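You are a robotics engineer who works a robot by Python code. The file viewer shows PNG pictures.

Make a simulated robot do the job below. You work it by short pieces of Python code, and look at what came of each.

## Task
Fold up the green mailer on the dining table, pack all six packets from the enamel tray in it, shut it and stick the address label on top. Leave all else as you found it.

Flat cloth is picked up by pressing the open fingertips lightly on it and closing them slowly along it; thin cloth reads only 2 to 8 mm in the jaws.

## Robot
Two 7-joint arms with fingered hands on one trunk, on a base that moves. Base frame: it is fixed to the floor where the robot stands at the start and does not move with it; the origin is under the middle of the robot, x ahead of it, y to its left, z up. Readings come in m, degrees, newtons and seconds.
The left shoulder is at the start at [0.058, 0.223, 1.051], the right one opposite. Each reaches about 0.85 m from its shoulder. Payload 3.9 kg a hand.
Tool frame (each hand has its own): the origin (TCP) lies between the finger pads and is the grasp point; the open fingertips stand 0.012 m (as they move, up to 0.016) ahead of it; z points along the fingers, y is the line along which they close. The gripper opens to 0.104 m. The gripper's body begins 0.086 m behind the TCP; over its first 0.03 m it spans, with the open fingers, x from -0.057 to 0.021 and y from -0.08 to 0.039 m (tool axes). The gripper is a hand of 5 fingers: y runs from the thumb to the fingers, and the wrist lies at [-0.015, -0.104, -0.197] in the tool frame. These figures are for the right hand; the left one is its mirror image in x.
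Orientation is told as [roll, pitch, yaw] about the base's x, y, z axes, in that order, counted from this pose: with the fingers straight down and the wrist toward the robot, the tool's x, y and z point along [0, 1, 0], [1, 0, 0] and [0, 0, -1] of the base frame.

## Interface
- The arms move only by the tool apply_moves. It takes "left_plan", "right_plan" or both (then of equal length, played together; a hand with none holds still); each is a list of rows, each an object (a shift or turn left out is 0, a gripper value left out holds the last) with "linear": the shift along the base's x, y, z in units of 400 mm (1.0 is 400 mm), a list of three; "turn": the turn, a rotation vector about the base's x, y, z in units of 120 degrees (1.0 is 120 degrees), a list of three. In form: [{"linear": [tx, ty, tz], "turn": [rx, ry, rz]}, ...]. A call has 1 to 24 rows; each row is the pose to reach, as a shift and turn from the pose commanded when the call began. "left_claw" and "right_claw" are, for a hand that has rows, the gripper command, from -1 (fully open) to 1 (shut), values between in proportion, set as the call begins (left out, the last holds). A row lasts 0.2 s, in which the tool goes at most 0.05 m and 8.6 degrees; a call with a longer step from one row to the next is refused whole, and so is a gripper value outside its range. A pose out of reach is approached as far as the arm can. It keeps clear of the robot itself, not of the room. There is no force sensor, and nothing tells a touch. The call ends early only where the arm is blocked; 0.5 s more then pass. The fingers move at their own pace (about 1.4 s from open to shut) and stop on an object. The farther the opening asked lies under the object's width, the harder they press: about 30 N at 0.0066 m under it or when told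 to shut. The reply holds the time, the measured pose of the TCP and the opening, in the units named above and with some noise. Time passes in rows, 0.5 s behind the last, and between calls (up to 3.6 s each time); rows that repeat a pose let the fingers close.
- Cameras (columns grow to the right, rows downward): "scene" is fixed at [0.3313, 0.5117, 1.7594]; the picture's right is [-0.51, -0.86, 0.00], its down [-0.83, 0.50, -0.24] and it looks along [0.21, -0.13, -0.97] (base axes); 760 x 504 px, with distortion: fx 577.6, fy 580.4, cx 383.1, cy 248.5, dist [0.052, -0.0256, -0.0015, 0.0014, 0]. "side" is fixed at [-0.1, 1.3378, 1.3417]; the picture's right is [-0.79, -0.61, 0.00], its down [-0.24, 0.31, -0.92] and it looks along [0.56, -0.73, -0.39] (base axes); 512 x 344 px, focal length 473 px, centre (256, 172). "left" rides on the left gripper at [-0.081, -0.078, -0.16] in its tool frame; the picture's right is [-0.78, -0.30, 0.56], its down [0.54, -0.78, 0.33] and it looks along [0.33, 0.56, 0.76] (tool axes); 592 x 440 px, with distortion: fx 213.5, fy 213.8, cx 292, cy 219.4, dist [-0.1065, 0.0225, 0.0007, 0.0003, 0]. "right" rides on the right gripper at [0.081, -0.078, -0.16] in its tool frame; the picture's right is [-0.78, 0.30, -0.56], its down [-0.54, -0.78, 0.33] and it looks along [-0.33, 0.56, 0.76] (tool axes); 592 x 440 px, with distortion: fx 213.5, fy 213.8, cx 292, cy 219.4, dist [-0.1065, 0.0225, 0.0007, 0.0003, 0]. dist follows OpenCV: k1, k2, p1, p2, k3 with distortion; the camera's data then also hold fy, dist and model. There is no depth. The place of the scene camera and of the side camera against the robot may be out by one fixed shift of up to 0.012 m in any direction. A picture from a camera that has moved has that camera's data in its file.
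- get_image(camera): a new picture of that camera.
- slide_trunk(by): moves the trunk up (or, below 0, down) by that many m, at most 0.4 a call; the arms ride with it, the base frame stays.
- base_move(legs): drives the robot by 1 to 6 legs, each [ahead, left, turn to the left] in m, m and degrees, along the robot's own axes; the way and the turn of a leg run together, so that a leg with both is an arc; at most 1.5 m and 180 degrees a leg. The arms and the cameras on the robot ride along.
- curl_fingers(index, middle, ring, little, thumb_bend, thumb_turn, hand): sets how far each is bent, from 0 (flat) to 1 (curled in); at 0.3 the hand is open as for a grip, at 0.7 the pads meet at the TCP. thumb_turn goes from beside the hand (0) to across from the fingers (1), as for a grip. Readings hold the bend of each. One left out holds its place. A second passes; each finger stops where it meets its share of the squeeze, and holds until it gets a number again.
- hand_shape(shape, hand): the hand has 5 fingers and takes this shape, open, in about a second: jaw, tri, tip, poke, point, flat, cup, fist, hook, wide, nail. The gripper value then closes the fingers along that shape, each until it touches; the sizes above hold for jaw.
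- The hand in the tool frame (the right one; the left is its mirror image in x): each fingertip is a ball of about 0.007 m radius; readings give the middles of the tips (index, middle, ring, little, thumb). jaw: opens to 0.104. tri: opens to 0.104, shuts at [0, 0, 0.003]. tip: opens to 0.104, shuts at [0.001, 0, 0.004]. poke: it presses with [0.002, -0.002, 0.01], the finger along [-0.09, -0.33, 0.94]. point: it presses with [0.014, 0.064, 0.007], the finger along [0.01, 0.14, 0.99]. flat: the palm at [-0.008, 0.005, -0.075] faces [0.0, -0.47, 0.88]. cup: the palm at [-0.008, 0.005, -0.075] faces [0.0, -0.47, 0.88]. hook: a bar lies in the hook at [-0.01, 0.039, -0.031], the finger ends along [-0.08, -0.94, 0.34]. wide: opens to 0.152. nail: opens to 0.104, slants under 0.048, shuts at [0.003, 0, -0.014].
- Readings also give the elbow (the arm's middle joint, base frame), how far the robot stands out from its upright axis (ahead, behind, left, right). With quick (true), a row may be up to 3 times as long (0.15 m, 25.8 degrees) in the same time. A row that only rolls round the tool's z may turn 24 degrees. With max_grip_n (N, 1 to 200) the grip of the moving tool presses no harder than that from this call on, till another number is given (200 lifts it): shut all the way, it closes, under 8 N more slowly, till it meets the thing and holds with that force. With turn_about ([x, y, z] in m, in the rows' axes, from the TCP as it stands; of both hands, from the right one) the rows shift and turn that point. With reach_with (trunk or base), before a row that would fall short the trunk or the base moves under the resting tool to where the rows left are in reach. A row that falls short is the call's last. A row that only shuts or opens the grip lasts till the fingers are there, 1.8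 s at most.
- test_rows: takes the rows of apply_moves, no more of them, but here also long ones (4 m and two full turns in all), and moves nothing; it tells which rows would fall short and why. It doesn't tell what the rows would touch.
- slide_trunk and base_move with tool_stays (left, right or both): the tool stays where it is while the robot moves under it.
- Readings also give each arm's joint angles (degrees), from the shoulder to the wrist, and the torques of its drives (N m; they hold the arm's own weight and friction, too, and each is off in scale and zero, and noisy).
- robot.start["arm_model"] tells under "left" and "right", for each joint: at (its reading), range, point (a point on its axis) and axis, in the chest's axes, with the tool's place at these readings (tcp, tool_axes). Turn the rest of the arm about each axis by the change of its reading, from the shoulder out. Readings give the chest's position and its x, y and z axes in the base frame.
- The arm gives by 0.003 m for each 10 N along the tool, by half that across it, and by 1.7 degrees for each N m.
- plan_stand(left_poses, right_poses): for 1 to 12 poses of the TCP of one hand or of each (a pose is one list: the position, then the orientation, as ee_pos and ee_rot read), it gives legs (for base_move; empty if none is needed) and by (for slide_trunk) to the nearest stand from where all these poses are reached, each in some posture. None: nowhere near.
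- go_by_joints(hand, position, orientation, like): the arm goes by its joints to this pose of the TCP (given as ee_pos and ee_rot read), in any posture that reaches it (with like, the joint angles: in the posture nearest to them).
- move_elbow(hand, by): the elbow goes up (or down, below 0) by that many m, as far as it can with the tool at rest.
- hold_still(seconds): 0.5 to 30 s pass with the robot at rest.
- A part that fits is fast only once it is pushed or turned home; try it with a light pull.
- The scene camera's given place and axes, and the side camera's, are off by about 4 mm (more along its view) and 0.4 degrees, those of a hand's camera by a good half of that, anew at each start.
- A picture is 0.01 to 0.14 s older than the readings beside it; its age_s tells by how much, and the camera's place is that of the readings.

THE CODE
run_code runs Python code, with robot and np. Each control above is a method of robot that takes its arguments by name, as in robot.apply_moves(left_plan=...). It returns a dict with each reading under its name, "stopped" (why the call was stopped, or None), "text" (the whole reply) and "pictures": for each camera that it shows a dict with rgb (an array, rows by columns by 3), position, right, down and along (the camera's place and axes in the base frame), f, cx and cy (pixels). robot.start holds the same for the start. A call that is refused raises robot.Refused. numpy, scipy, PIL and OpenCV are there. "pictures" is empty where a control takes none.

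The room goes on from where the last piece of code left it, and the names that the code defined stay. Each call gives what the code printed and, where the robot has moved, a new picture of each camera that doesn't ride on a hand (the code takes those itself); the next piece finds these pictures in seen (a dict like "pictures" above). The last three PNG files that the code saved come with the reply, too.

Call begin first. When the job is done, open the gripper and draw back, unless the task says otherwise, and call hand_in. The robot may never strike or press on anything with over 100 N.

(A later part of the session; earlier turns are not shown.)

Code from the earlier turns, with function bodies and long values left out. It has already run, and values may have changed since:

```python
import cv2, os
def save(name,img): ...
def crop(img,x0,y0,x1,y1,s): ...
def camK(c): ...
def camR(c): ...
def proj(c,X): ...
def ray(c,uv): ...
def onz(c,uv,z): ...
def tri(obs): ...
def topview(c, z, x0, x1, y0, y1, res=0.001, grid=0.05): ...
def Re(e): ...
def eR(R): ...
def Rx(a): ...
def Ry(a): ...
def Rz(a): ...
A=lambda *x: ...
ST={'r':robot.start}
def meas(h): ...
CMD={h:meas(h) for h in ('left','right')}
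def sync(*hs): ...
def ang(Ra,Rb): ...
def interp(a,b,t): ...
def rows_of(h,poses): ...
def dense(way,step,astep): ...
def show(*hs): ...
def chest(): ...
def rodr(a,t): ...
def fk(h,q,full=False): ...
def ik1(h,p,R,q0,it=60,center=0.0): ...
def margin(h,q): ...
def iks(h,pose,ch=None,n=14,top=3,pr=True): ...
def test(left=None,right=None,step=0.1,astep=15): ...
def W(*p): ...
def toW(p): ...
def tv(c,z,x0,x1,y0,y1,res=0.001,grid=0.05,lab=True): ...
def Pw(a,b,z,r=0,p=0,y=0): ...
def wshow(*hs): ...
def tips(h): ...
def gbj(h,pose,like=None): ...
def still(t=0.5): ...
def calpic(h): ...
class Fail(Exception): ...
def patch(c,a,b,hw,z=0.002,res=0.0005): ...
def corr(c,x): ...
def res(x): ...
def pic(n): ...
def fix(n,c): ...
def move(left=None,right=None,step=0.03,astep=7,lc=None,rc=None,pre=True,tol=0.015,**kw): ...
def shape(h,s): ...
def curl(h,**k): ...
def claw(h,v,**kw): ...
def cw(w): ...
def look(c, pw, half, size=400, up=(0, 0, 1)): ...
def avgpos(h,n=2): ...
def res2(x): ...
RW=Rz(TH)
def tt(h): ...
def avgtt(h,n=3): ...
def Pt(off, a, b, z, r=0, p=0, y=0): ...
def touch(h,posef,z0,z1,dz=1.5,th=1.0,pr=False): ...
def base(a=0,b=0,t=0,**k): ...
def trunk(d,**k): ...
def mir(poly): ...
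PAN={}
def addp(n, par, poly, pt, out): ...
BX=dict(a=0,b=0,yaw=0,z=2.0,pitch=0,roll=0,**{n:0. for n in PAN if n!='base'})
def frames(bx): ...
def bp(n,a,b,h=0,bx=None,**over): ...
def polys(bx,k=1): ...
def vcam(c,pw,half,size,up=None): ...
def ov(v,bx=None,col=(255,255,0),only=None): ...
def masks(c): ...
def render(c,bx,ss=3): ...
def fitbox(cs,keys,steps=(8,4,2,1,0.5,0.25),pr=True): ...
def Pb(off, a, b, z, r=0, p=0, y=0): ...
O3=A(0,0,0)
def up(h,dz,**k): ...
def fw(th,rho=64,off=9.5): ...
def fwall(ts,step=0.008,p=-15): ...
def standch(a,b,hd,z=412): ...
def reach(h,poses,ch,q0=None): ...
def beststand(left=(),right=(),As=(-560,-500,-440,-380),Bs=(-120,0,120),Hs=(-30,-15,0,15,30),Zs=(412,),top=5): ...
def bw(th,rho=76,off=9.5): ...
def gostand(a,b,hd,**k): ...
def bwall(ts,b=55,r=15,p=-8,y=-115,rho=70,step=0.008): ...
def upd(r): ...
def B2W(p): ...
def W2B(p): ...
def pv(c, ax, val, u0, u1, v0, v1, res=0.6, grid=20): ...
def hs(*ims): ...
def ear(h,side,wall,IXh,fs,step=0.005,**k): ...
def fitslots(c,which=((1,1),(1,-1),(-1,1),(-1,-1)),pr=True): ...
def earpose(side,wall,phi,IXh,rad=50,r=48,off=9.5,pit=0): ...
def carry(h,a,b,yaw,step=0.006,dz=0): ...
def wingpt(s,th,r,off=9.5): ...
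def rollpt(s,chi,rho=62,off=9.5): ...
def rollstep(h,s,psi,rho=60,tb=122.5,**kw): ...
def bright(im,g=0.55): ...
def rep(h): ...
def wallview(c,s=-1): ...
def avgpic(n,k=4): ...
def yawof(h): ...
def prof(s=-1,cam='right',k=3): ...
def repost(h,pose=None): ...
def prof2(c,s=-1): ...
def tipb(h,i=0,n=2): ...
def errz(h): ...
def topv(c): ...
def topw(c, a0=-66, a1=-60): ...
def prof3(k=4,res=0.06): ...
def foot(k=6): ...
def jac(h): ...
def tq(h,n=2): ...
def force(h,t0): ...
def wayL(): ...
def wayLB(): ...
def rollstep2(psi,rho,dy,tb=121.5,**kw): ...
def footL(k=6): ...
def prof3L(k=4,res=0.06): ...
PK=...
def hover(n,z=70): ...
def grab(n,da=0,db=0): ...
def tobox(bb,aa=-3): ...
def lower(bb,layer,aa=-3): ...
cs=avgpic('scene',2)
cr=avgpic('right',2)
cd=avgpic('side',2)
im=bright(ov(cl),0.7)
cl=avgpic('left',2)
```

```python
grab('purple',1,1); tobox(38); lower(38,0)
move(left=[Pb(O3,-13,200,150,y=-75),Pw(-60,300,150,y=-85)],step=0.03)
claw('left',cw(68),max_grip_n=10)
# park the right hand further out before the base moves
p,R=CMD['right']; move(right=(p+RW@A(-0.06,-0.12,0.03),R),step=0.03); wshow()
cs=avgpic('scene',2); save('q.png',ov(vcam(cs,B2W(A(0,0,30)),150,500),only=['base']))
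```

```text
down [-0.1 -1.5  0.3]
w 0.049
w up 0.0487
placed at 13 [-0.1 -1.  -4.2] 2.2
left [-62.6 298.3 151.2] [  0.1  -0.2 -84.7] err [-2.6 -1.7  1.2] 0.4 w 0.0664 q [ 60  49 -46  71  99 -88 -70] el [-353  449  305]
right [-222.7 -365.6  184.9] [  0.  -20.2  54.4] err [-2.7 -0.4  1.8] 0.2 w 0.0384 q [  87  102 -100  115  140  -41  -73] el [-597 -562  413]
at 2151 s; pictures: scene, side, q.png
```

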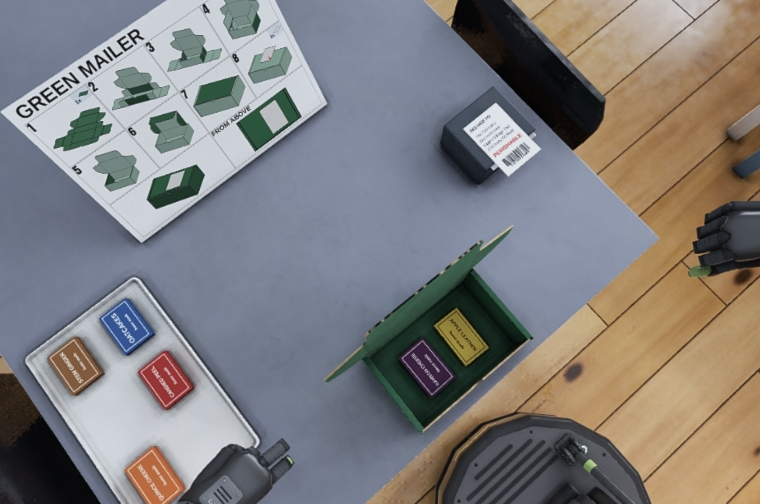

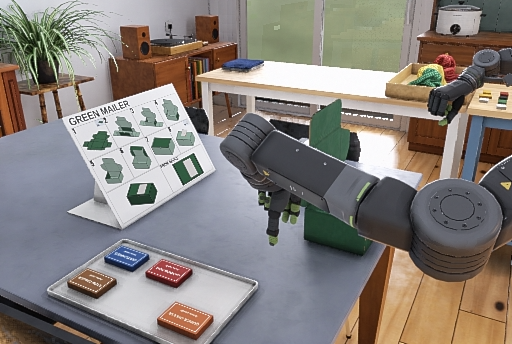

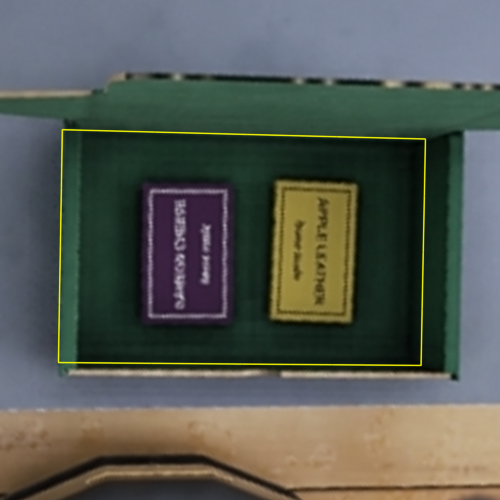

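```python
move(left=Pw(60,340,150,y=-45),step=0.03)
upd(robot.base_move(legs=[[0,0,-20]],tool_stays='left')); sync(); print(ST['r']['stopped'])
gostand(-450,180,-20,tool_stays='left'); wshow()
for n in ('orange','red'):
    a,b,y,z=PK[n]; print(n,np.round(reach('left',[Pw(a,b,15,y=y),Pw(a,b,130,y=y),Pb(O3,-13,200,140,y=-70),Pb(O3,-3,38,135,y=-90),Pb(O3,-3,-38,135,y=-90)],chest())))
```

```text
None
chest [-449.  182.  412.] -19.9
left [ 58.1 340.1 149.9] [  0.3  -0.3 -45.2] err [0. 0. 0.] 0.0 w 0.0664 q [ 32  82 -38 122  70 -50  16] el [-184  665  372]
right [-223.4 -276.3  185.5] [ -0.2 -20.3  34.4] err [0. 0. 0.] 0.0 w 0.0384 q [  87  101 -100  115  140  -41  -73] el [-637 -332  415]
orange [42. 40.  2. 29. 38.]
red [47. 41.  2. 29. 38.]
at 2163 s; pictures: scene, side
```

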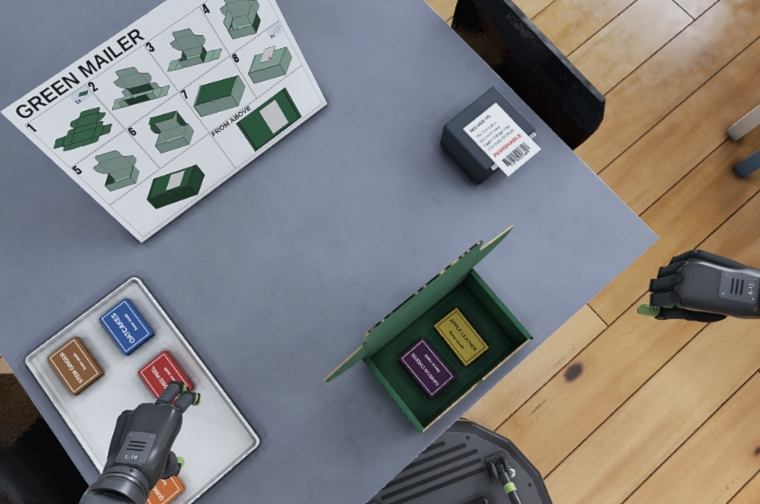

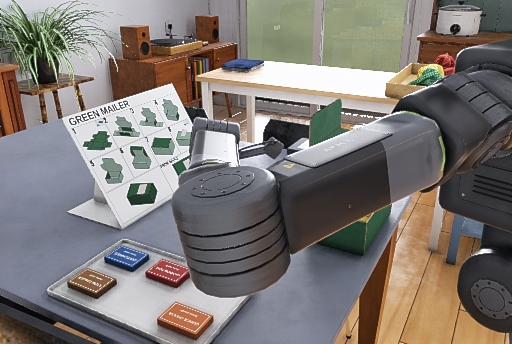

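```python
def via(): return [Pw(-30,290,135,y=-92),Pb(O3,-3,240,135,y=-92),Pb(O3,-3,160,135,y=-90)]
print(np.round(reach('left',via()+[Pb(O3,-3,100,135,y=-90)],chest())))
def tobox(bb,aa=-3):
    move(left=via()+[Pb(O3,aa,bb,135,y=-90)],step=0.03); still()
def frombox(): move(left=via()[::-1],step=0.03); claw('left',cw(67),max_grip_n=10)
save('q.png',hover('orange'))
```

```text
[21. 10. 14. 20.]
left [ 53.1 452.2  70.3] [  0.    0.1 -89.9] err [ 1.6 -0.8  0.3] 0.2 w 0.0664 q [ 24  83 -42  92 121 -58 -80] el [-193  670  371]
at 2166 s; pictures: scene, side, q.png
```

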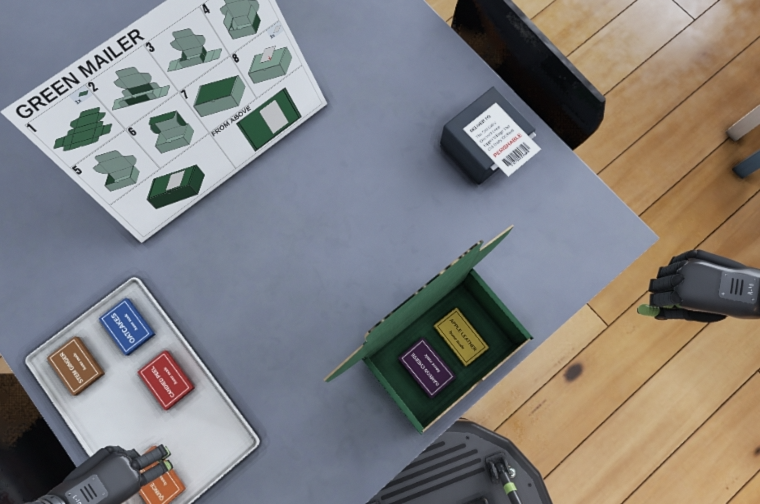

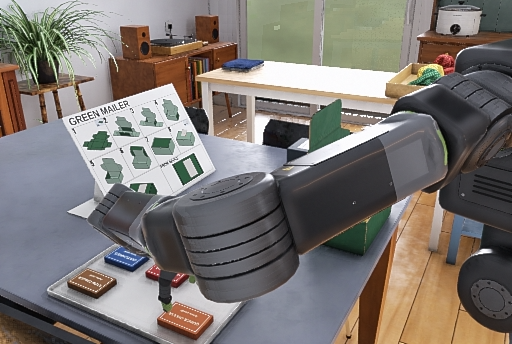

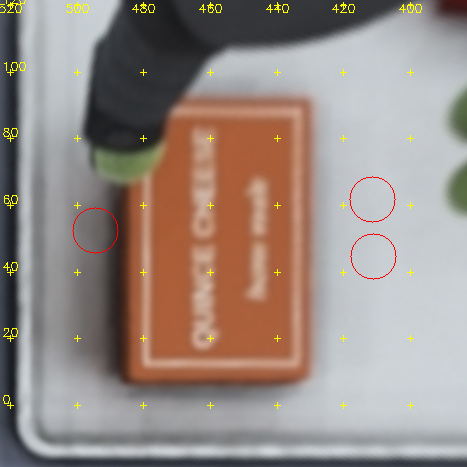

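```python
def lower(bb,zb,aa=-3):
    # zb: expected height of the surface it goes on
    z=zb+13+8
    move(left=Pb(O3,aa,bb,z,y=-90),step=0.015); t0=tq('left'); e0=errz('left')[2]
    while z>zb+13-9:
        z-=2; move(left=Pb(O3,aa,bb,z,y=-90),step=0.004,pre=False); F=force('left',t0); e=errz('left')[2]-e0
        if F[2]<-2.2: break
    print('placed at',z,F,round(e,1))
    claw('left',cw(66),max_grip_n=10); still(1)
    move(left=Pb(O3,aa,bb,z+25,y=-90),step=0.008); move(left=Pb(O3,aa,bb,135,y=-90),step=0.02)
move(left=Pw(51,456,60,y=-90))
grab('orange',-0.5,3); tobox(-38); wshow('left'); lower(-38,3+13)
cl=avgpic('left',2); frombox()
save('q.png',hs(bright(cl['rgb'],0.7),hover('red')))
```

```text
down [ 1.7 -0.6  0.9]
w 0.0497
w up 0.0494
left [-96.5 -62.5 134.9] [ -0.1   0.3 -90.9] err [ 1.7 -0.1 -0.1] 0.4 w 0.0493 q [ 55  10 -62 102  53 -76   4] el [-73 327 226]
placed at 27 [-1.4 -1.2 -3.5] 2.9
left [167.1 352.8  71. ] [  0.1   0.1 -90.1] err [ 1.1 -0.7  1. ] 0.2 w 0.0668 q [ 48  54 -42  69  98 -75 -70] el [-100  567  277]
at 2204 s; pictures: scene, side, q.png
```

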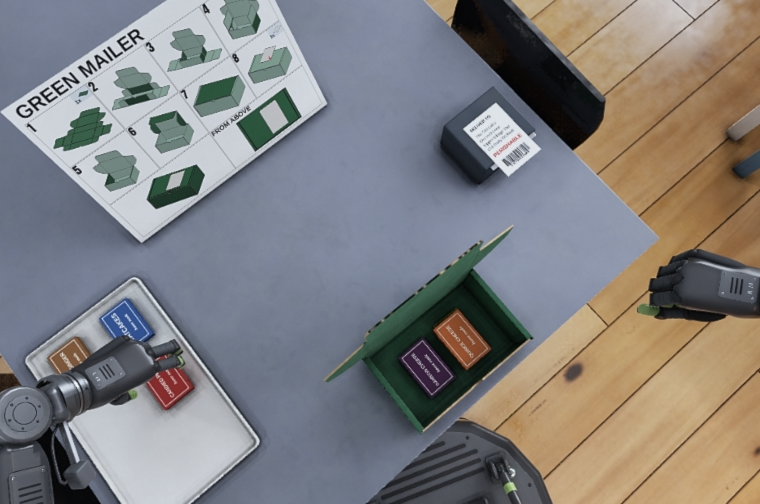

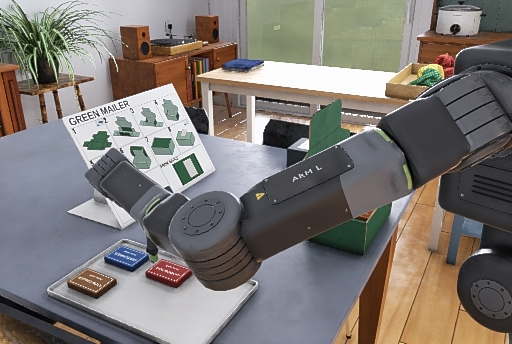

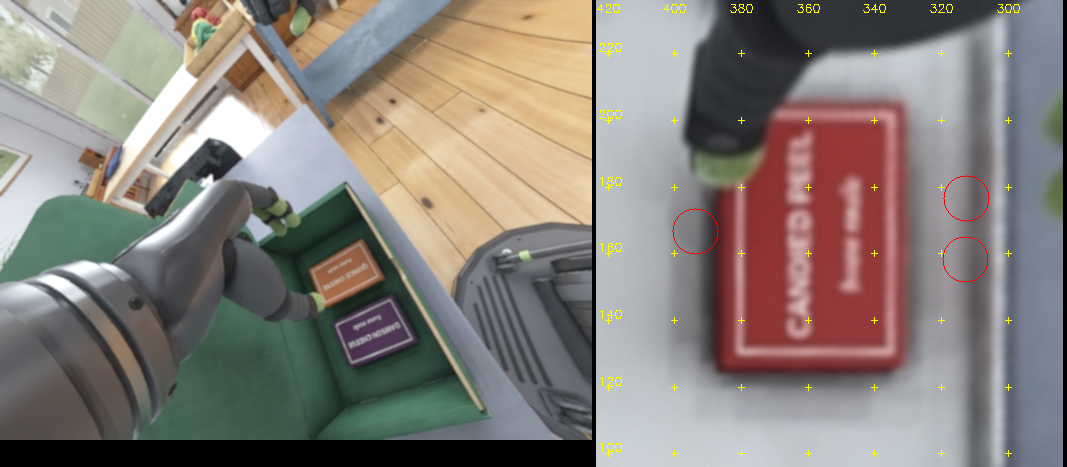

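```python
move(left=Pw(165,357.5,60,y=-90))
grab('red',-1,4); tobox(38); wshow('left'); lower(38,3+14)
cl=avgpic('left',2); frombox()
save('q.png',bright(cl['rgb'],0.7))
for n in ('blue','brown'):
    a,b,y,z=PK[n]
    for r in (0,15,25):
        print(n,r,np.round(reach('left',[Pw(a,b,15,y=y,r=r),Pw(a,b,130,y=y,r=r)],chest())))
    beststand([Pw(a,b,15,y=y),Pw(a,b,130,y=y)],As=(-450,-410,-380),Bs=(180,240,300),Hs=(-20,),top=3)
```

```text
down [ 1.3 -0.4  1.2]
w 0.0495
w up 0.0494
left [-96.8  12.2 136.6] [  0.1  -0.1 -90.9] err [-0.  -1.3  1.6] 0.2 w 0.0485 q [ 52  23 -60 115  56 -77   4] el [-72 399 219]
placed at 26 [-1.8  1.5 -3.9] 2.4
blue 0 [-31. -15.]
blue 15 [14. 33.]
blue 25 [33. 47.]
30 -380 240 -20 412 [30. 39.] [99]
30 -380 300 -20 412 [30. 42.] [99]
27 -380 180 -20 412 [27. 36.] [99]
brown 0 [-44. -28.]
brown 15 [-7. 19.]
brown 25 [19. 37.]
28 -380 300 -20 412 [28. 37.] [99]
23 -380 240 -20 412 [23. 34.] [99]
9 -380 180 -20 412 [ 9. 29.] [99]
at 2239 s; pictures: scene, side, q.png
```

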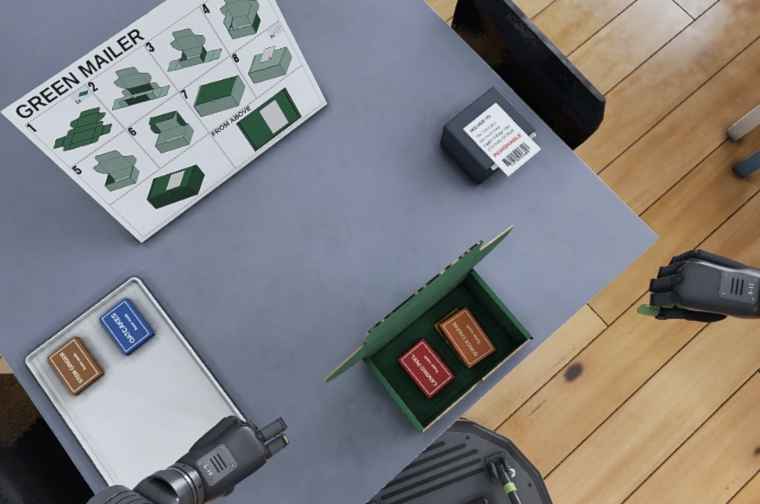

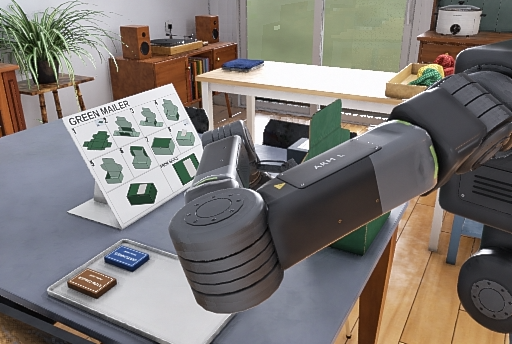

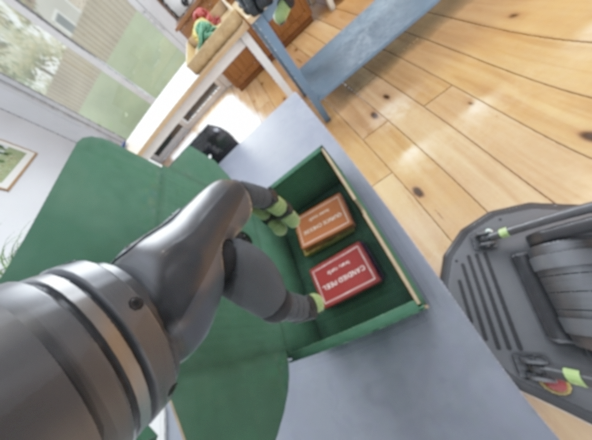

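```python
move(left=[Pw(-40,400,150,y=-100),Pw(-130,470,170,y=-110)],step=0.03); still()
cl=avgpic('left',3); print(np.round(toW(cl['position'])*1000)); print(ST['r']['stands out'], np.round(toW(A(*ST['r']['robot x, y, heading'][:2],0))*1000))
save('q.png',hs(bright(cl['rgb'],0.7),tv(cl,-0.6,-0.8,0.2,-0.2,0.8,res=0.002,grid=0.1),tv(cl,-0.76,-0.8,0.2,-0.2,0.8,res=0.002,grid=0.1)))
```

```text
[-179.  570.  328.]
[0.394, 0.376, 0.584, 0.607] [-430.  174. -760.]
at 2241 s; pictures: scene, side, q.png
```

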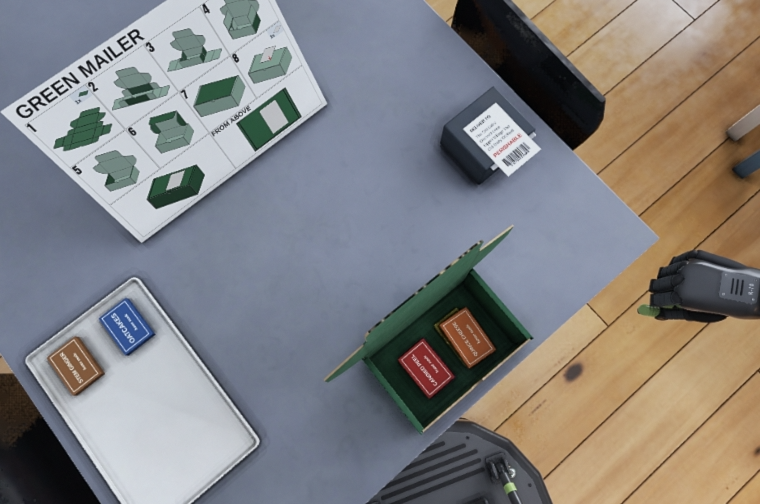

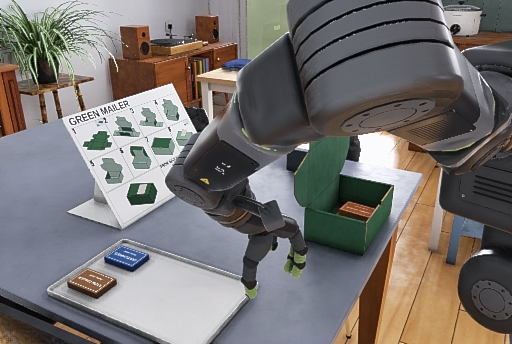

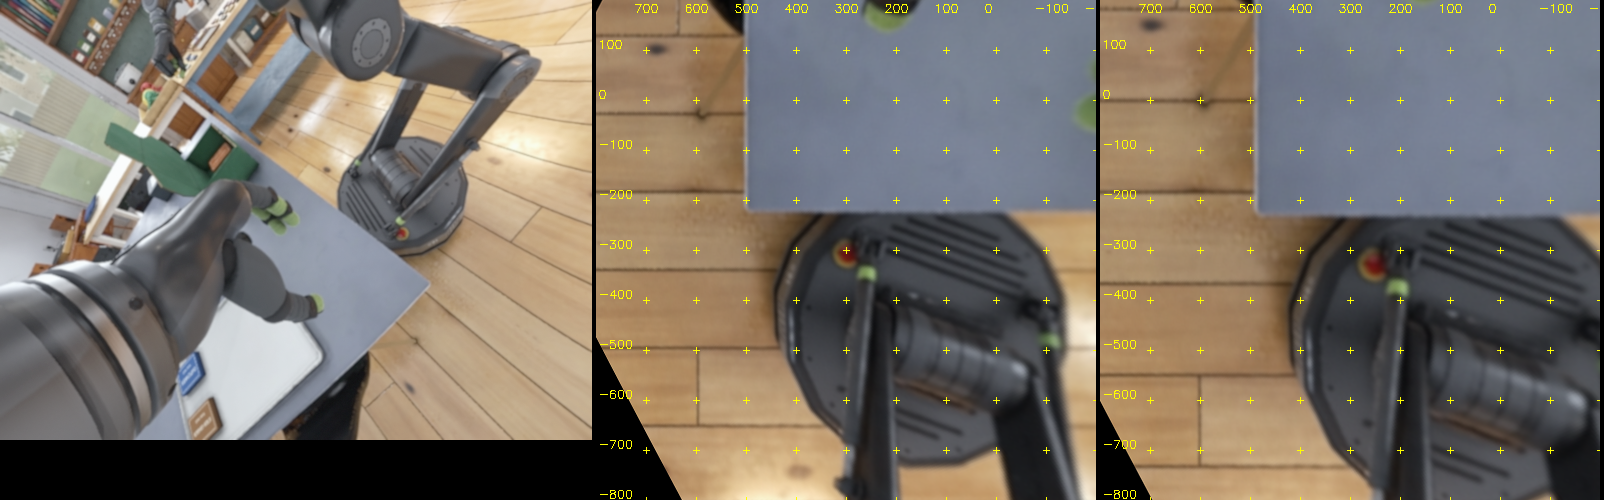

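```python
move(left=[Pw(-40,400,150,y=-100),Pw(120,360,140,y=-90)],step=0.03)
for st in ((-390,185,-20),(-395,200,-20)):
    ch=standch(*st,412)
    for n in ('blue','brown'):
        a,b,y,z=PK[n]; print(st,n,[np.round(reach('left',[Pw(a,b+4,15,y=y,r=r)],ch)) for r in (0,8,12)])
gostand(-390,190,-20,tool_stays='left')
save('q.png',hover('blue'))
```

```text
(-390, 185, -20) blue [array([21.]), array([36.]), array([42.])]
(-390, 185, -20) brown [array([-8.]), array([23.]), array([31.])]
(-395, 200, -20) blue [array([19.]), array([35.]), array([40.])]
(-395, 200, -20) brown [array([-8.]), array([23.]), array([31.])]
chest [-389.  189.  414.] -20.0
left [280.4 354.   70.9] [ -0.1   0.1 -89.9] err [0.4 0.5 0.9] 0.2 w 0.0667 q [ 57  43 -41  48  92 -81 -79] el [ -1 516 284]
at 2249 s; pictures: scene, side, q.png
```

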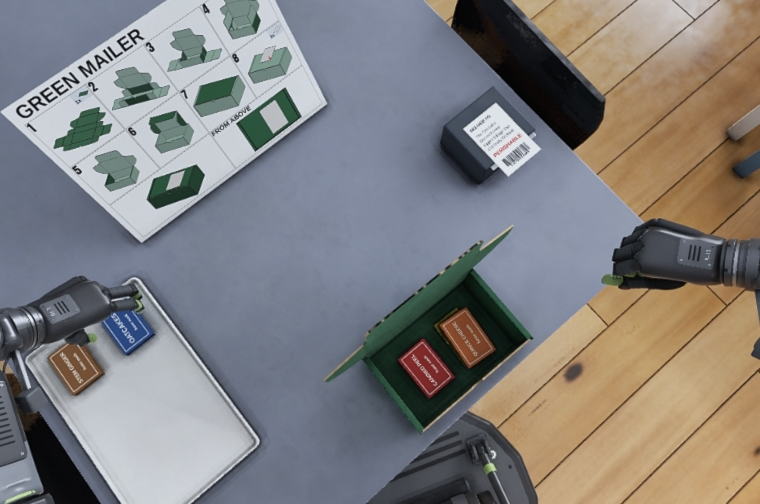

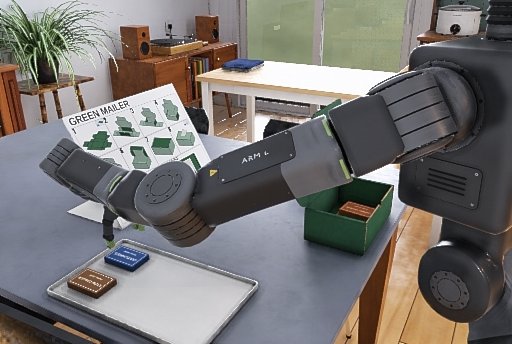

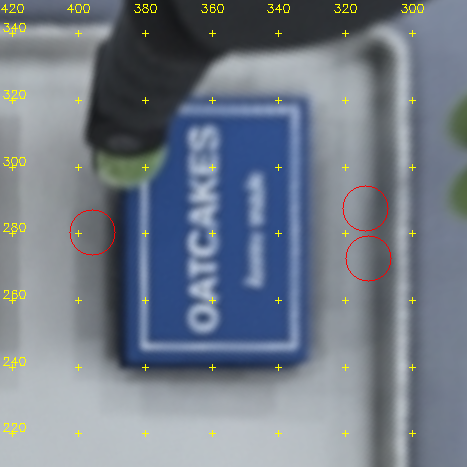

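```python
move(left=Pw(281,357,60,y=-90))
grab('blue',1,3.5)
move(left=Pw(120,360,135,y=-90),step=0.03)
gostand(-455,175,-20,tool_stays='left'); move(left=Pw(60,340,135,y=-90),step=0.03)
tobox(-41); wshow('left'); lower(-41,30)
cl=avgpic('left',2); frombox()
move(left=Pw(120,380,135,y=-90),step=0.03)
gostand(-390,195,-20,tool_stays='left')
a,b,y,z0=PK['brown']; RB=8
move(left=[Pw(a,b+4,130,y=y,r=RB),Pw(a,b+4,70,y=y,r=RB)],step=0.03); still(); c=avgpic('left',3)
im=tv(c,(z0+14)/1000,(a-70)/1000,(a+70)/1000,(b-70)/1000,(b+70)/1000,res=0.0003,grid=0.02)
for t in tips('left')[[0,1,4]]: cv2.circle(im,(int((b+70-t[1])/0.3),int((a+70-t[0])/0.3)),23,(255,0,0),1)
print(np.round(tips('left'),1))
save('q.png',hs(bright(cl['rgb'],0.7),im))
```

```text
down [0.4 0.9 0.4]
w 0.0493
w up 0.0493
chest [-452.  171.  414.] -20.0
left [-100.3  -65.6  134.4] [  0.1   0.2 -91.1] err [-2.1 -0.1 -0.6] 0.2 w 0.0491 q [ 54  11 -60 103  52 -78   3] el [-78 320 214]
placed at 41 [-1.  -0.3 -3.4] 3.2
chest [-386.  191.  413.] -20.0
[[273.2 416.7  64.1]
 [290.8 417.4  66. ]
 [298.1 463.6 127.5]
 [309.2 465.1 136.4]
 [280.7 499.5  66.6]]
at 2296 s; pictures: scene, side, q.png
```

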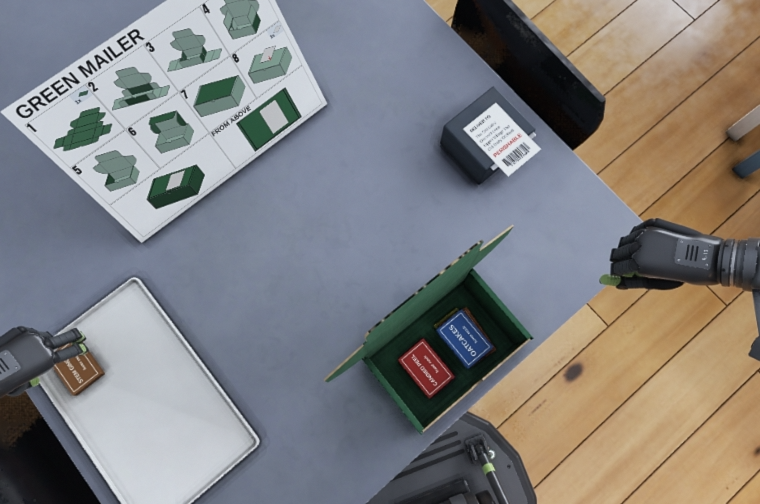

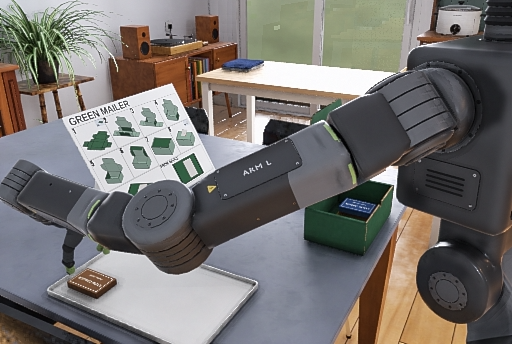

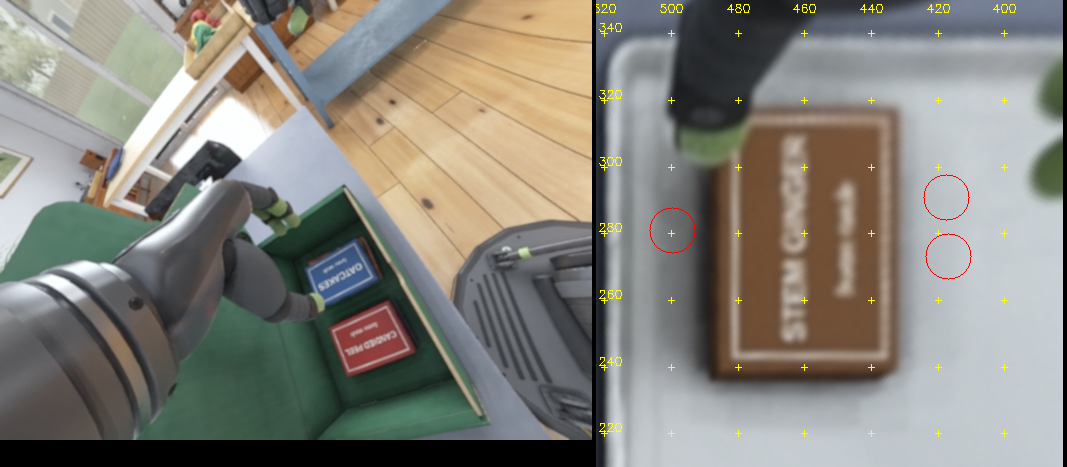

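```python
a,b=278.5,456.5
move(left=Pw(a,b,28,y=-90,r=RB),step=0.015); move(left=Pw(a,b,17,y=-90,r=RB),step=0.005); still(); print('down',errz('left'))
claw('left',1,max_grip_n=10); still(1); print('w',ST['r']['left_width'])
move(left=Pw(a,b,40,y=-90,r=RB),step=0.008); move(left=Pw(a,b,135,y=-90,r=RB),step=0.025); still(); print('w',ST['r']['left_width']); assert 0.04<ST['r']['left_width']<0.058
move(left=Pw(120,360,135,y=-90,r=RB),step=0.03)
gostand(-460,170,-20,tool_stays='left')
move(left=[Pw(60,340,135,y=-90,r=RB),Pw(-30,290,135,y=-92,r=4),Pb(O3,-3,240,135,y=-92,r=0),Pb(O3,-3,160,135,y=-90,r=3),Pb(O3,-3,42,135,y=-90,r=RB)],step=0.03); still()
z=31+13+8
move(left=Pb(O3,-3,42,z,y=-90,r=RB),step=0.015); t0=tq('left')
while z>35:
    z-=2; move(left=Pb(O3,-3,42,z,y=-90,r=RB),step=0.004,pre=False); F=force('left',t0)
    if F[2]<-2.2: break
print('placed',z,F)
claw('left',cw(62),max_grip_n=10); still(1)
move(left=Pb(O3,-3,42,z+25,y=-90,r=RB),step=0.008); move(left=Pb(O3,-3,42,135,y=-90,r=4),step=0.02)
cl=avgpic('left',2); move(left=via()[::-1],step=0.03)
cs=avgpic('scene',3)
save('q.png',hs(bright(cl['rgb'],0.7),bright(vcam(cs,B2W(A(0,0,30)),150,500)['rgb'],0.8)))
```

```text
down [0.5 1.3 1.4]
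w 0.0494
w 0.0494
chest [-454.  167.  413.] -20.0
placed 42 [-0.4  1.9 -3.2]
at 2333 s; pictures: scene, side, q.png
```

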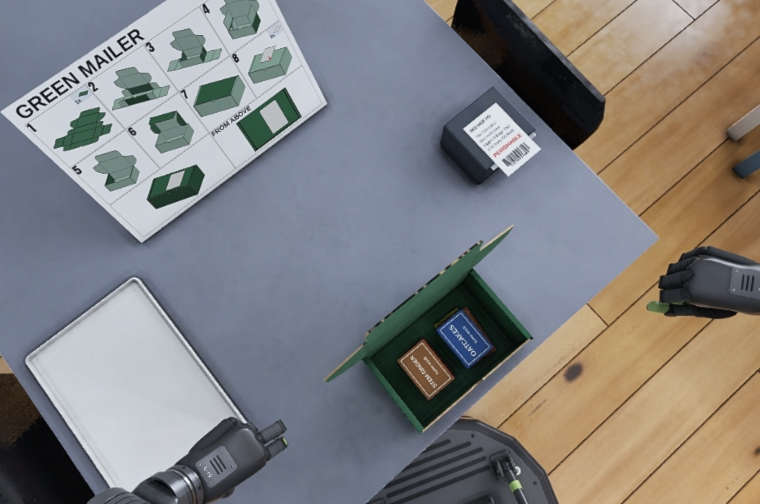

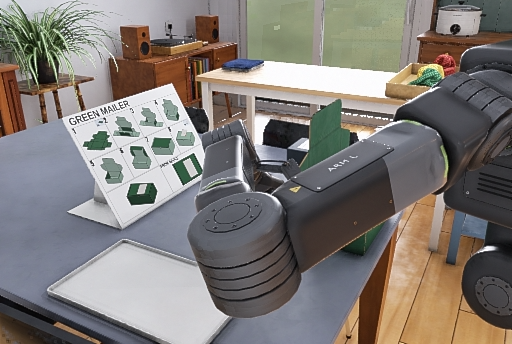

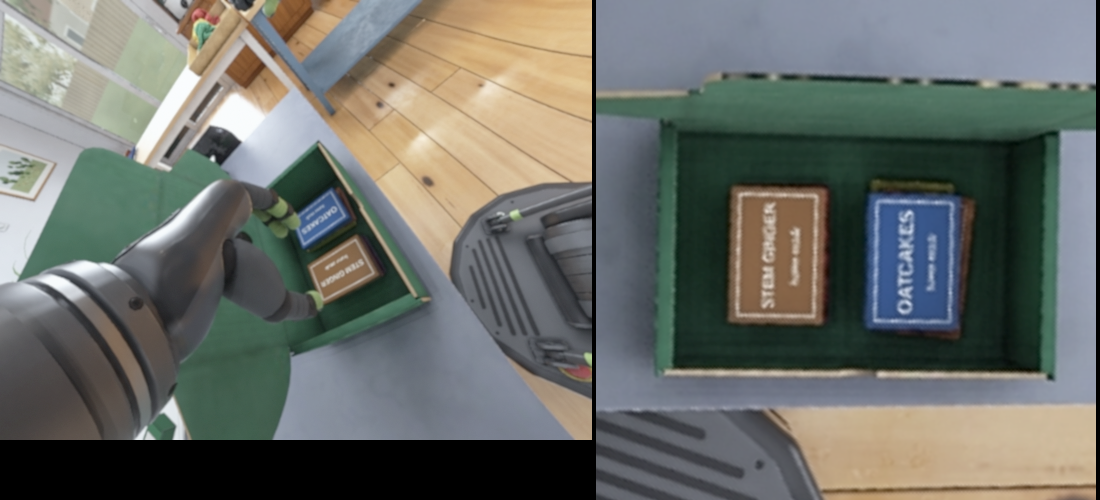

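```python
for n in ('lid','T','dR','F'): print(n,PAN[n][0],np.round(PAN[n][1],1).tolist(),PAN[n][2:])
HZ=83.5; LL=139.5
def tpose(T,b,lid=0,r=59,lead=0,dz=0):
    # pinch on the tuck flap; lid: angle forward from upright
    l=np.radians(lid); t=np.radians(lid+T)
    a=71-LL*np.sin(l)-r*np.sin(t); z=HZ+LL*np.cos(l)+r*np.cos(t)
    return Pb(O3,a,b,z+dz,p=-(lid+T+lead),y=0)
def dpose(s,phi,r=56,z=168,off=9.5):
    t=np.radians(phi); a=71-r*np.sin(t)+off*np.cos(t); b=s*(102.5+r*np.cos(t)+off*np.sin(t))
    yaw=np.interp(phi,[0,60,100],[95,85,68]); 
    return Pb(A(-s*9,6,4),a,b,z,p=-60,y=-s*yaw)
LT=[tpose(0,-15,lead=20,dz=40),tpose(0,-15,lead=20),tpose(45,-15,lead=10),tpose(98,-15,lead=0)]
RD=[dpose(-1,0,off=30),dpose(-1,50),dpose(-1,100)]
RT=[tpose(95,15,r=110),tpose(95,15)]; LD=[dpose(1,0,off=30),dpose(1,50),dpose(1,100)]
beststand(LT+LD,RD+RT,As=(-660,-600,-540,-480),Bs=(-25,),Hs=(0,),Zs=(412,480,510),top=8)
```

```text
lid B [[152.5, 102.5], [152.5, -102.5], [292.0, -102.5], [292.0, 102.5]] (array([152.5,   0. ]), array([1., 0.]))
T lid [[292.0, 97.5], [292.0, -97.5], [346.0, -97.5], [360.0, -92.0], [366.0, -78.0], [366.0, 78.0], [360.0, 92.0], [346.0, 97.5]] (array([292.,   0.]), array([1., 0.]))
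dR lid [[154.0, -102.5], [284.0, -102.5], [259.0, -174.0], [213.0, -174.0], [185.0, -153.0], [165.0, -128.0]] (array([   0. , -102.5]), array([ 0., -1.]))
F base [[-71.0, 110.0], [-71.0, -110.0], [-153.0, -110.0], [-153.0, -10.0], [-145.0, -6.0], [-143.0, 0.0], [-145.0, 6.0], [-153.0, 10.0], [-153.0, 110.0]] (array([-71.,   0.]), array([-1.,  0.]))
-123 -480 -25 0 510 [   6.   12.   23.   26. -123.  -81.  -18.] [ 15.  32.  41. -54. -52.]
-125 -480 -25 0 480 [   1.    5.   19.   29. -125.  -83.  -19.] [ 18.  33.  42. -52. -50.]
-164 -600 -25 0 480 [  24.   28.   29.   28. -164. -119.  -54.] [-49.  23.  42. -50. -50.]
-164 -600 -25 0 510 [  25.   30.   33.   26. -164. -118.  -56.] [-57.   9.  41. -52. -86.]
-166 -600 -25 0 412 [  22.   29.   20.   31. -166. -122.  -55.] [-31.  29.  44. -45. -45.]
-190 -660 -25 0 412 [  30.   35.   31.   32. -190. -140.  -82.] [ -82.   -1.   44. -107.  -83.]
-193 -480 -25 0 412 [  20.   21.    0. -143. -132.  -92. -193.] [ 24.  34.  32. -47. -45.]
-198 -540 -25 0 412 [  17.   26.    0.   28. -148. -106. -198.] [ 15.  34.  44. -46. -45.]
at 2333 s; pictures: none, as the robot has not moved
```

```python
for a in (-640,-590,-540,-500):
  for z in (412,480):
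    ch=standch(a,-25,0,z)
    print(a,z,np.round(reach('left',LT,ch)),np.round(reach('left',LD,ch)),np.round(reach('right',RD,ch)),np.round(reach('right',RT,ch)),np.round(reach('right',[tpose(0,15,lead=20,dz=40)]+[tpose(T,15,lead=20-T/5) for T in (0,30,60,98)],ch)))
```

```text
-640 412 [27. 32. 27. 31.] [-71.   7.  42.] [-72.  20.  44.] [31. 31.] [25. 31. 25. 30. 32.]
-640 480 [30. 34. 34. 29.] [-80. -23.  40.] [-71. -13.  41.] [28. 27.] [28. 32. 30. 36. 27.]
-590 412 [21. 28. 18. 31.] [-34.  26.  42.] [-25.  30.  44.] [33. 33.] [19. 27. 15. 26. 33.]
-590 480 [22. 27. 28. 28.] [-51.  19.  41.] [-43.  24.  42.] [31. 30.] [20. 25. 21. 34. 29.]
-540 412 [17. 26.  0. 28.] [ 3. 31. 43.] [15. 34. 44.] [35. 35.] [16. 26.  8. 25. 34.]
-540 480 [15. 21. 23. 28.] [-26.  26.  41.] [-15.  29.  42.] [33. 32.] [13. 20. 12. 32. 29.]
-500 412 [  11.   24.    0. -135.] [18. 33. 39.] [21. 34. 36.] [37. 36.] [  16.   25.    6.  -96. -136.]
-500 480 [10. 19. 21. 29.] [10. 30. 41.] [15. 32. 42.] [33. 34.] [   8.   18.    0.  -49. -153.]
at 2333 s; pictures: none, as the robot has not moved
```

```python
move(left=Pw(-90,310,170,y=-70),step=0.03)
gostand(-540,-20,0,tool_stays='both'); trunk(55); wshow()
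cs=avgpic('scene',3); cd=avgpic('side',3); cl=avgpic('left',3); cr=avgpic('right',3)
fitbox([cs,cd,cl,cr],['a','b','yaw','lid','T','dL','dR'],steps=(4,2,1,0.5))
save('q.png',hs(ov(vcam(cs,B2W(A(0,0,120)),220,560)),ov(vcam(cd,B2W(A(0,0,140)),200,560))))
save('p.png',hs(ov(cl),ov(cr)))
```

```text
chest [-535.  -20.  411.] -6.9
chest [-543.  -17.  464.]
left [-91.5 309.8 222.8] [  0.1  -0.2 -69.8] err [0. 0. 0.] 0.0 w 0.0623 q [ 29  84 -32 103 113 -64 -53] el [-398  518  431]
right [-226.  -289.5  240.3] [ -0.3 -20.4  34.9] err [0. 0. 0.] 0.0 w 0.0384 q [ 40  98 -62 142  54 -14  24] el [-582 -566  492]
{'a': -94.5, 'b': -27.5, 'yaw': -1.2, 'lid': -1.5, 'T': 0.0, 'dL': 1, 'dR': -0.5} 30333
at 2343 s; pictures: scene, side, q.png, p.png
```

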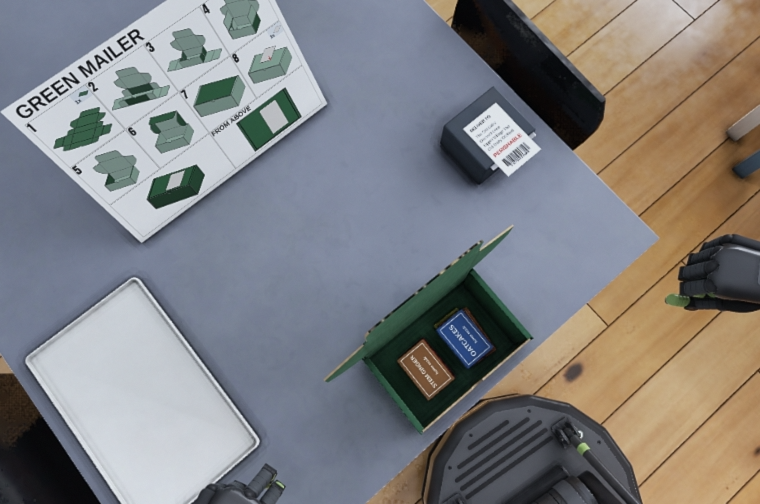

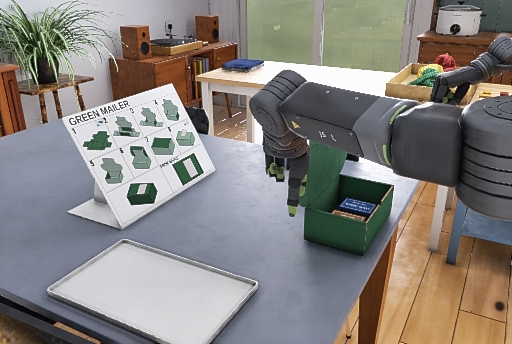

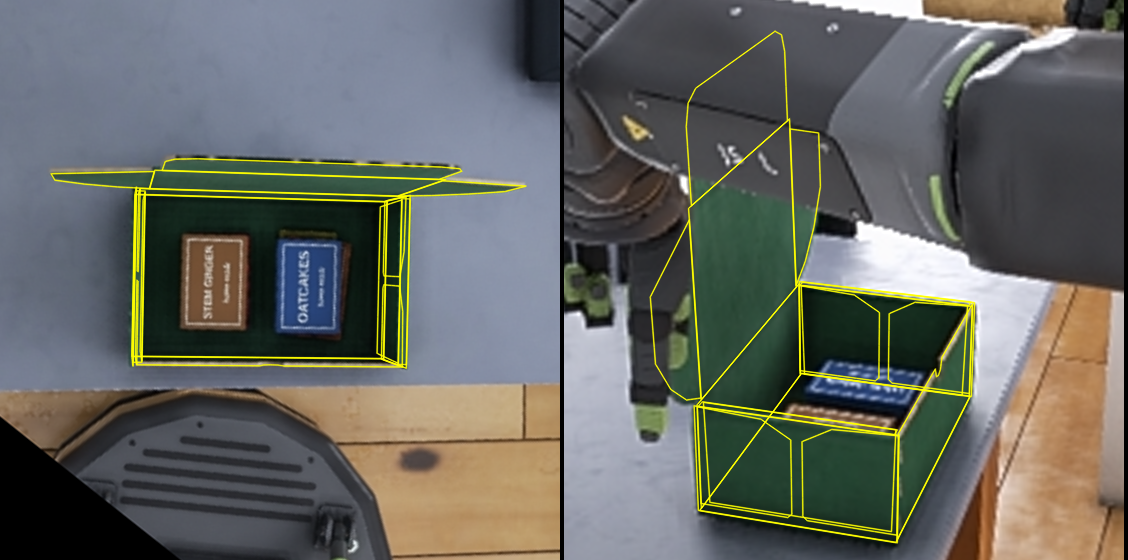

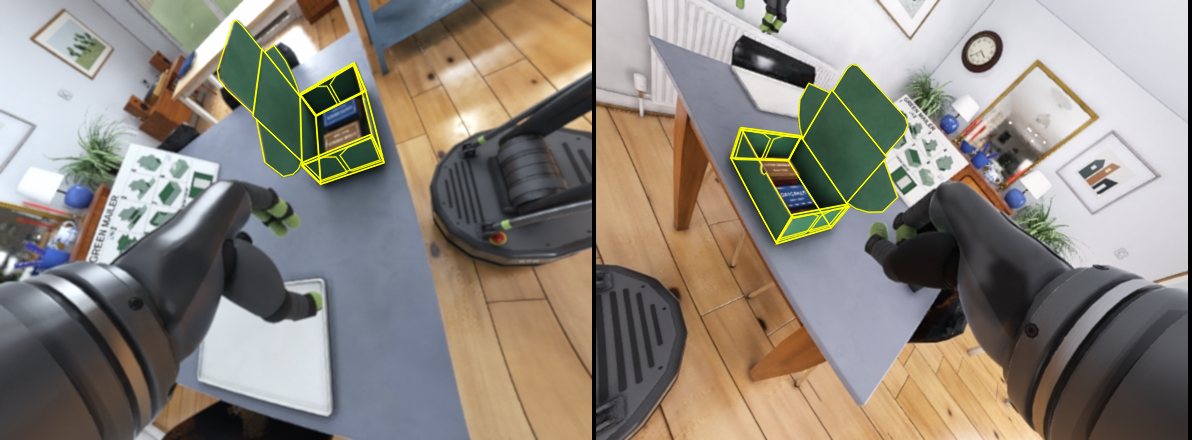

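```python
move(right=Pw(-110,-330,240,p=-35,y=50),step=0.03)
gostand(-540,-20,0,tool_stays='both'); wshow()
cr=avgpic('right',3); cs=avgpic('scene',2)
save('p.png',hs(cr['rgb'],*[tv(c,0.1,-0.1,0.45,-0.7,-0.25,res=0.0012) for c in (cs,cr)]))
```

```text
chest [-544.  -21.  466.] 0.0
left [-91.2 309.9 224.4] [  0.1  -0.2 -69.9] err [0. 0. 0.] 0.0 w 0.0623 q [ 40  66 -32  98 101 -77 -50] el [-400  497  369]
right [-107.9 -330.6  240.2] [  0.1 -34.9  50.2] err [0. 0. 0.] 0.0 w 0.0384 q [-31  84  12 110 160 -29 -92] el [-504 -572  436]
at 2351 s; pictures: scene, side, p.png
```

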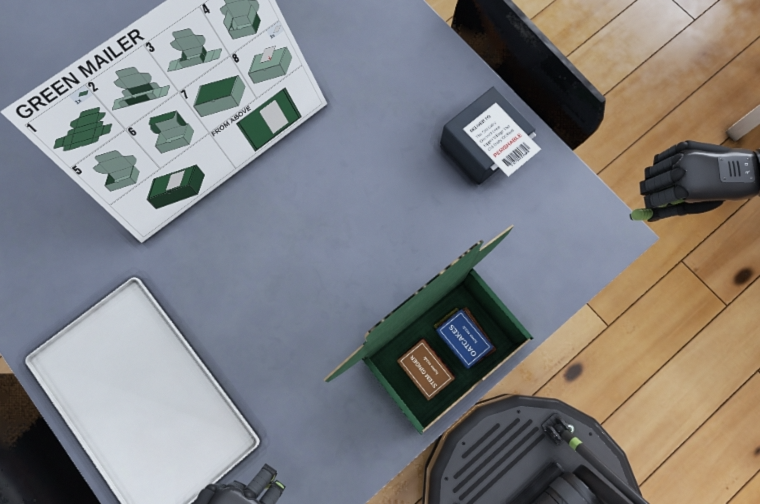

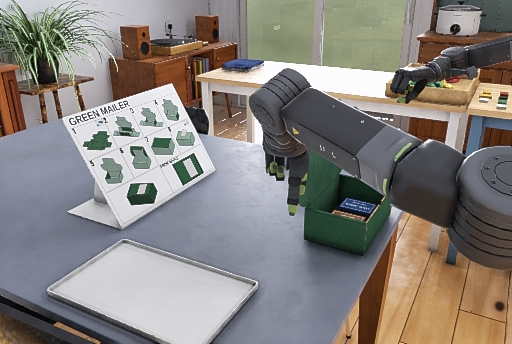

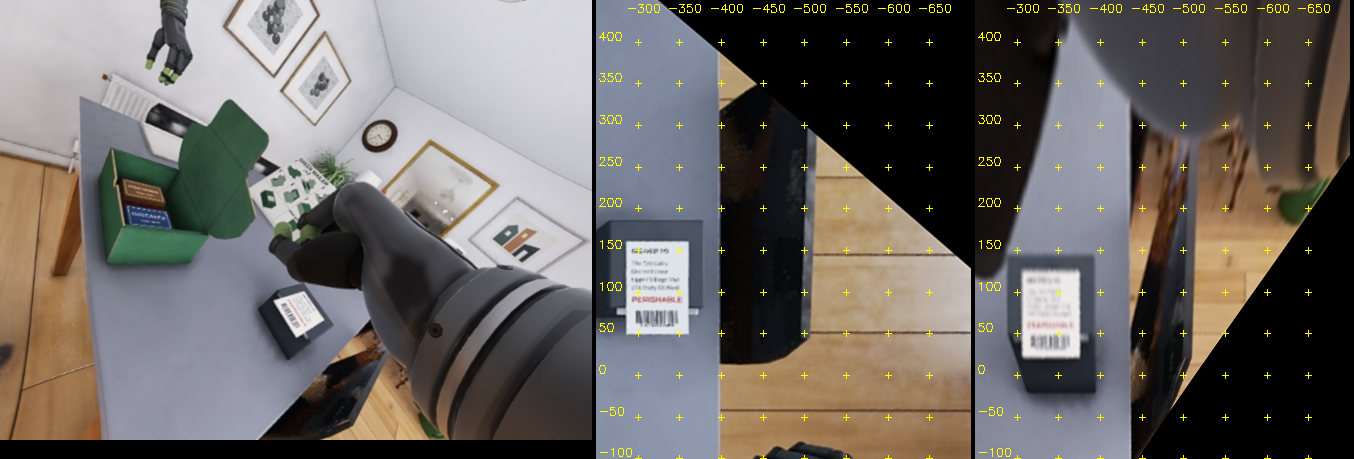

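```python
BX.update(b=-26,dL=0,dR=0)
repost('right')
shape('left','tri'); claw('left',cw(40),max_grip_n=40)
TB=-30; l0=-1.5
move(left=[Pw(-80,250,340,p=-15,y=-30),Pb(O3,50,100,345,p=-20,y=0),tpose(0,TB,lid=l0,lead=18,dz=45)],step=0.03); still(); wshow('left')
move(left=[tpose(0,TB,lid=l0,lead=18,dz=15)],step=0.008); still()
cl=avgpic('left',2); cr=avgpic('right',2); cd=avgpic('side',2)
print(np.round(W2B(tips('left')),1))
save('p.png',hs(ov(cl,only=['T']),ov(vcam(cr,B2W(A(71,-30,280)),90,440),only=['T']),ov(vcam(cd,B2W(A(71,-30,280)),90,440),only=['T'])))
```

```text
like [-29.  86.   9. 110. 164. -29. -94.] 0.00015658714623282733
right [-108.3 -330.8  239.6] [ -0.2 -34.8  50.2] err [-0.4 -0.2 -0.6] 0.3 w 0.0384 q [-26  82   8 110 155 -30 -87] el [-505 -570  421]
left [-18.8 -58.5 325.9] [  0.4 -16.5  -1.2] err [ 0.2 -0.9 -1. ] 0.4 w 0.0383 q [  71   10  -66  107   20 -104   70] el [-193  238  368]
[[103.3 -37.5 302. ]
 [102.8 -19.8 301.8]
 [ 53.8  -4.5 348.5]
 [ 50.8   7.1 354.9]
 [ 50.8 -29.3 287.4]]
at 2362 s; pictures: scene, side, p.png
```

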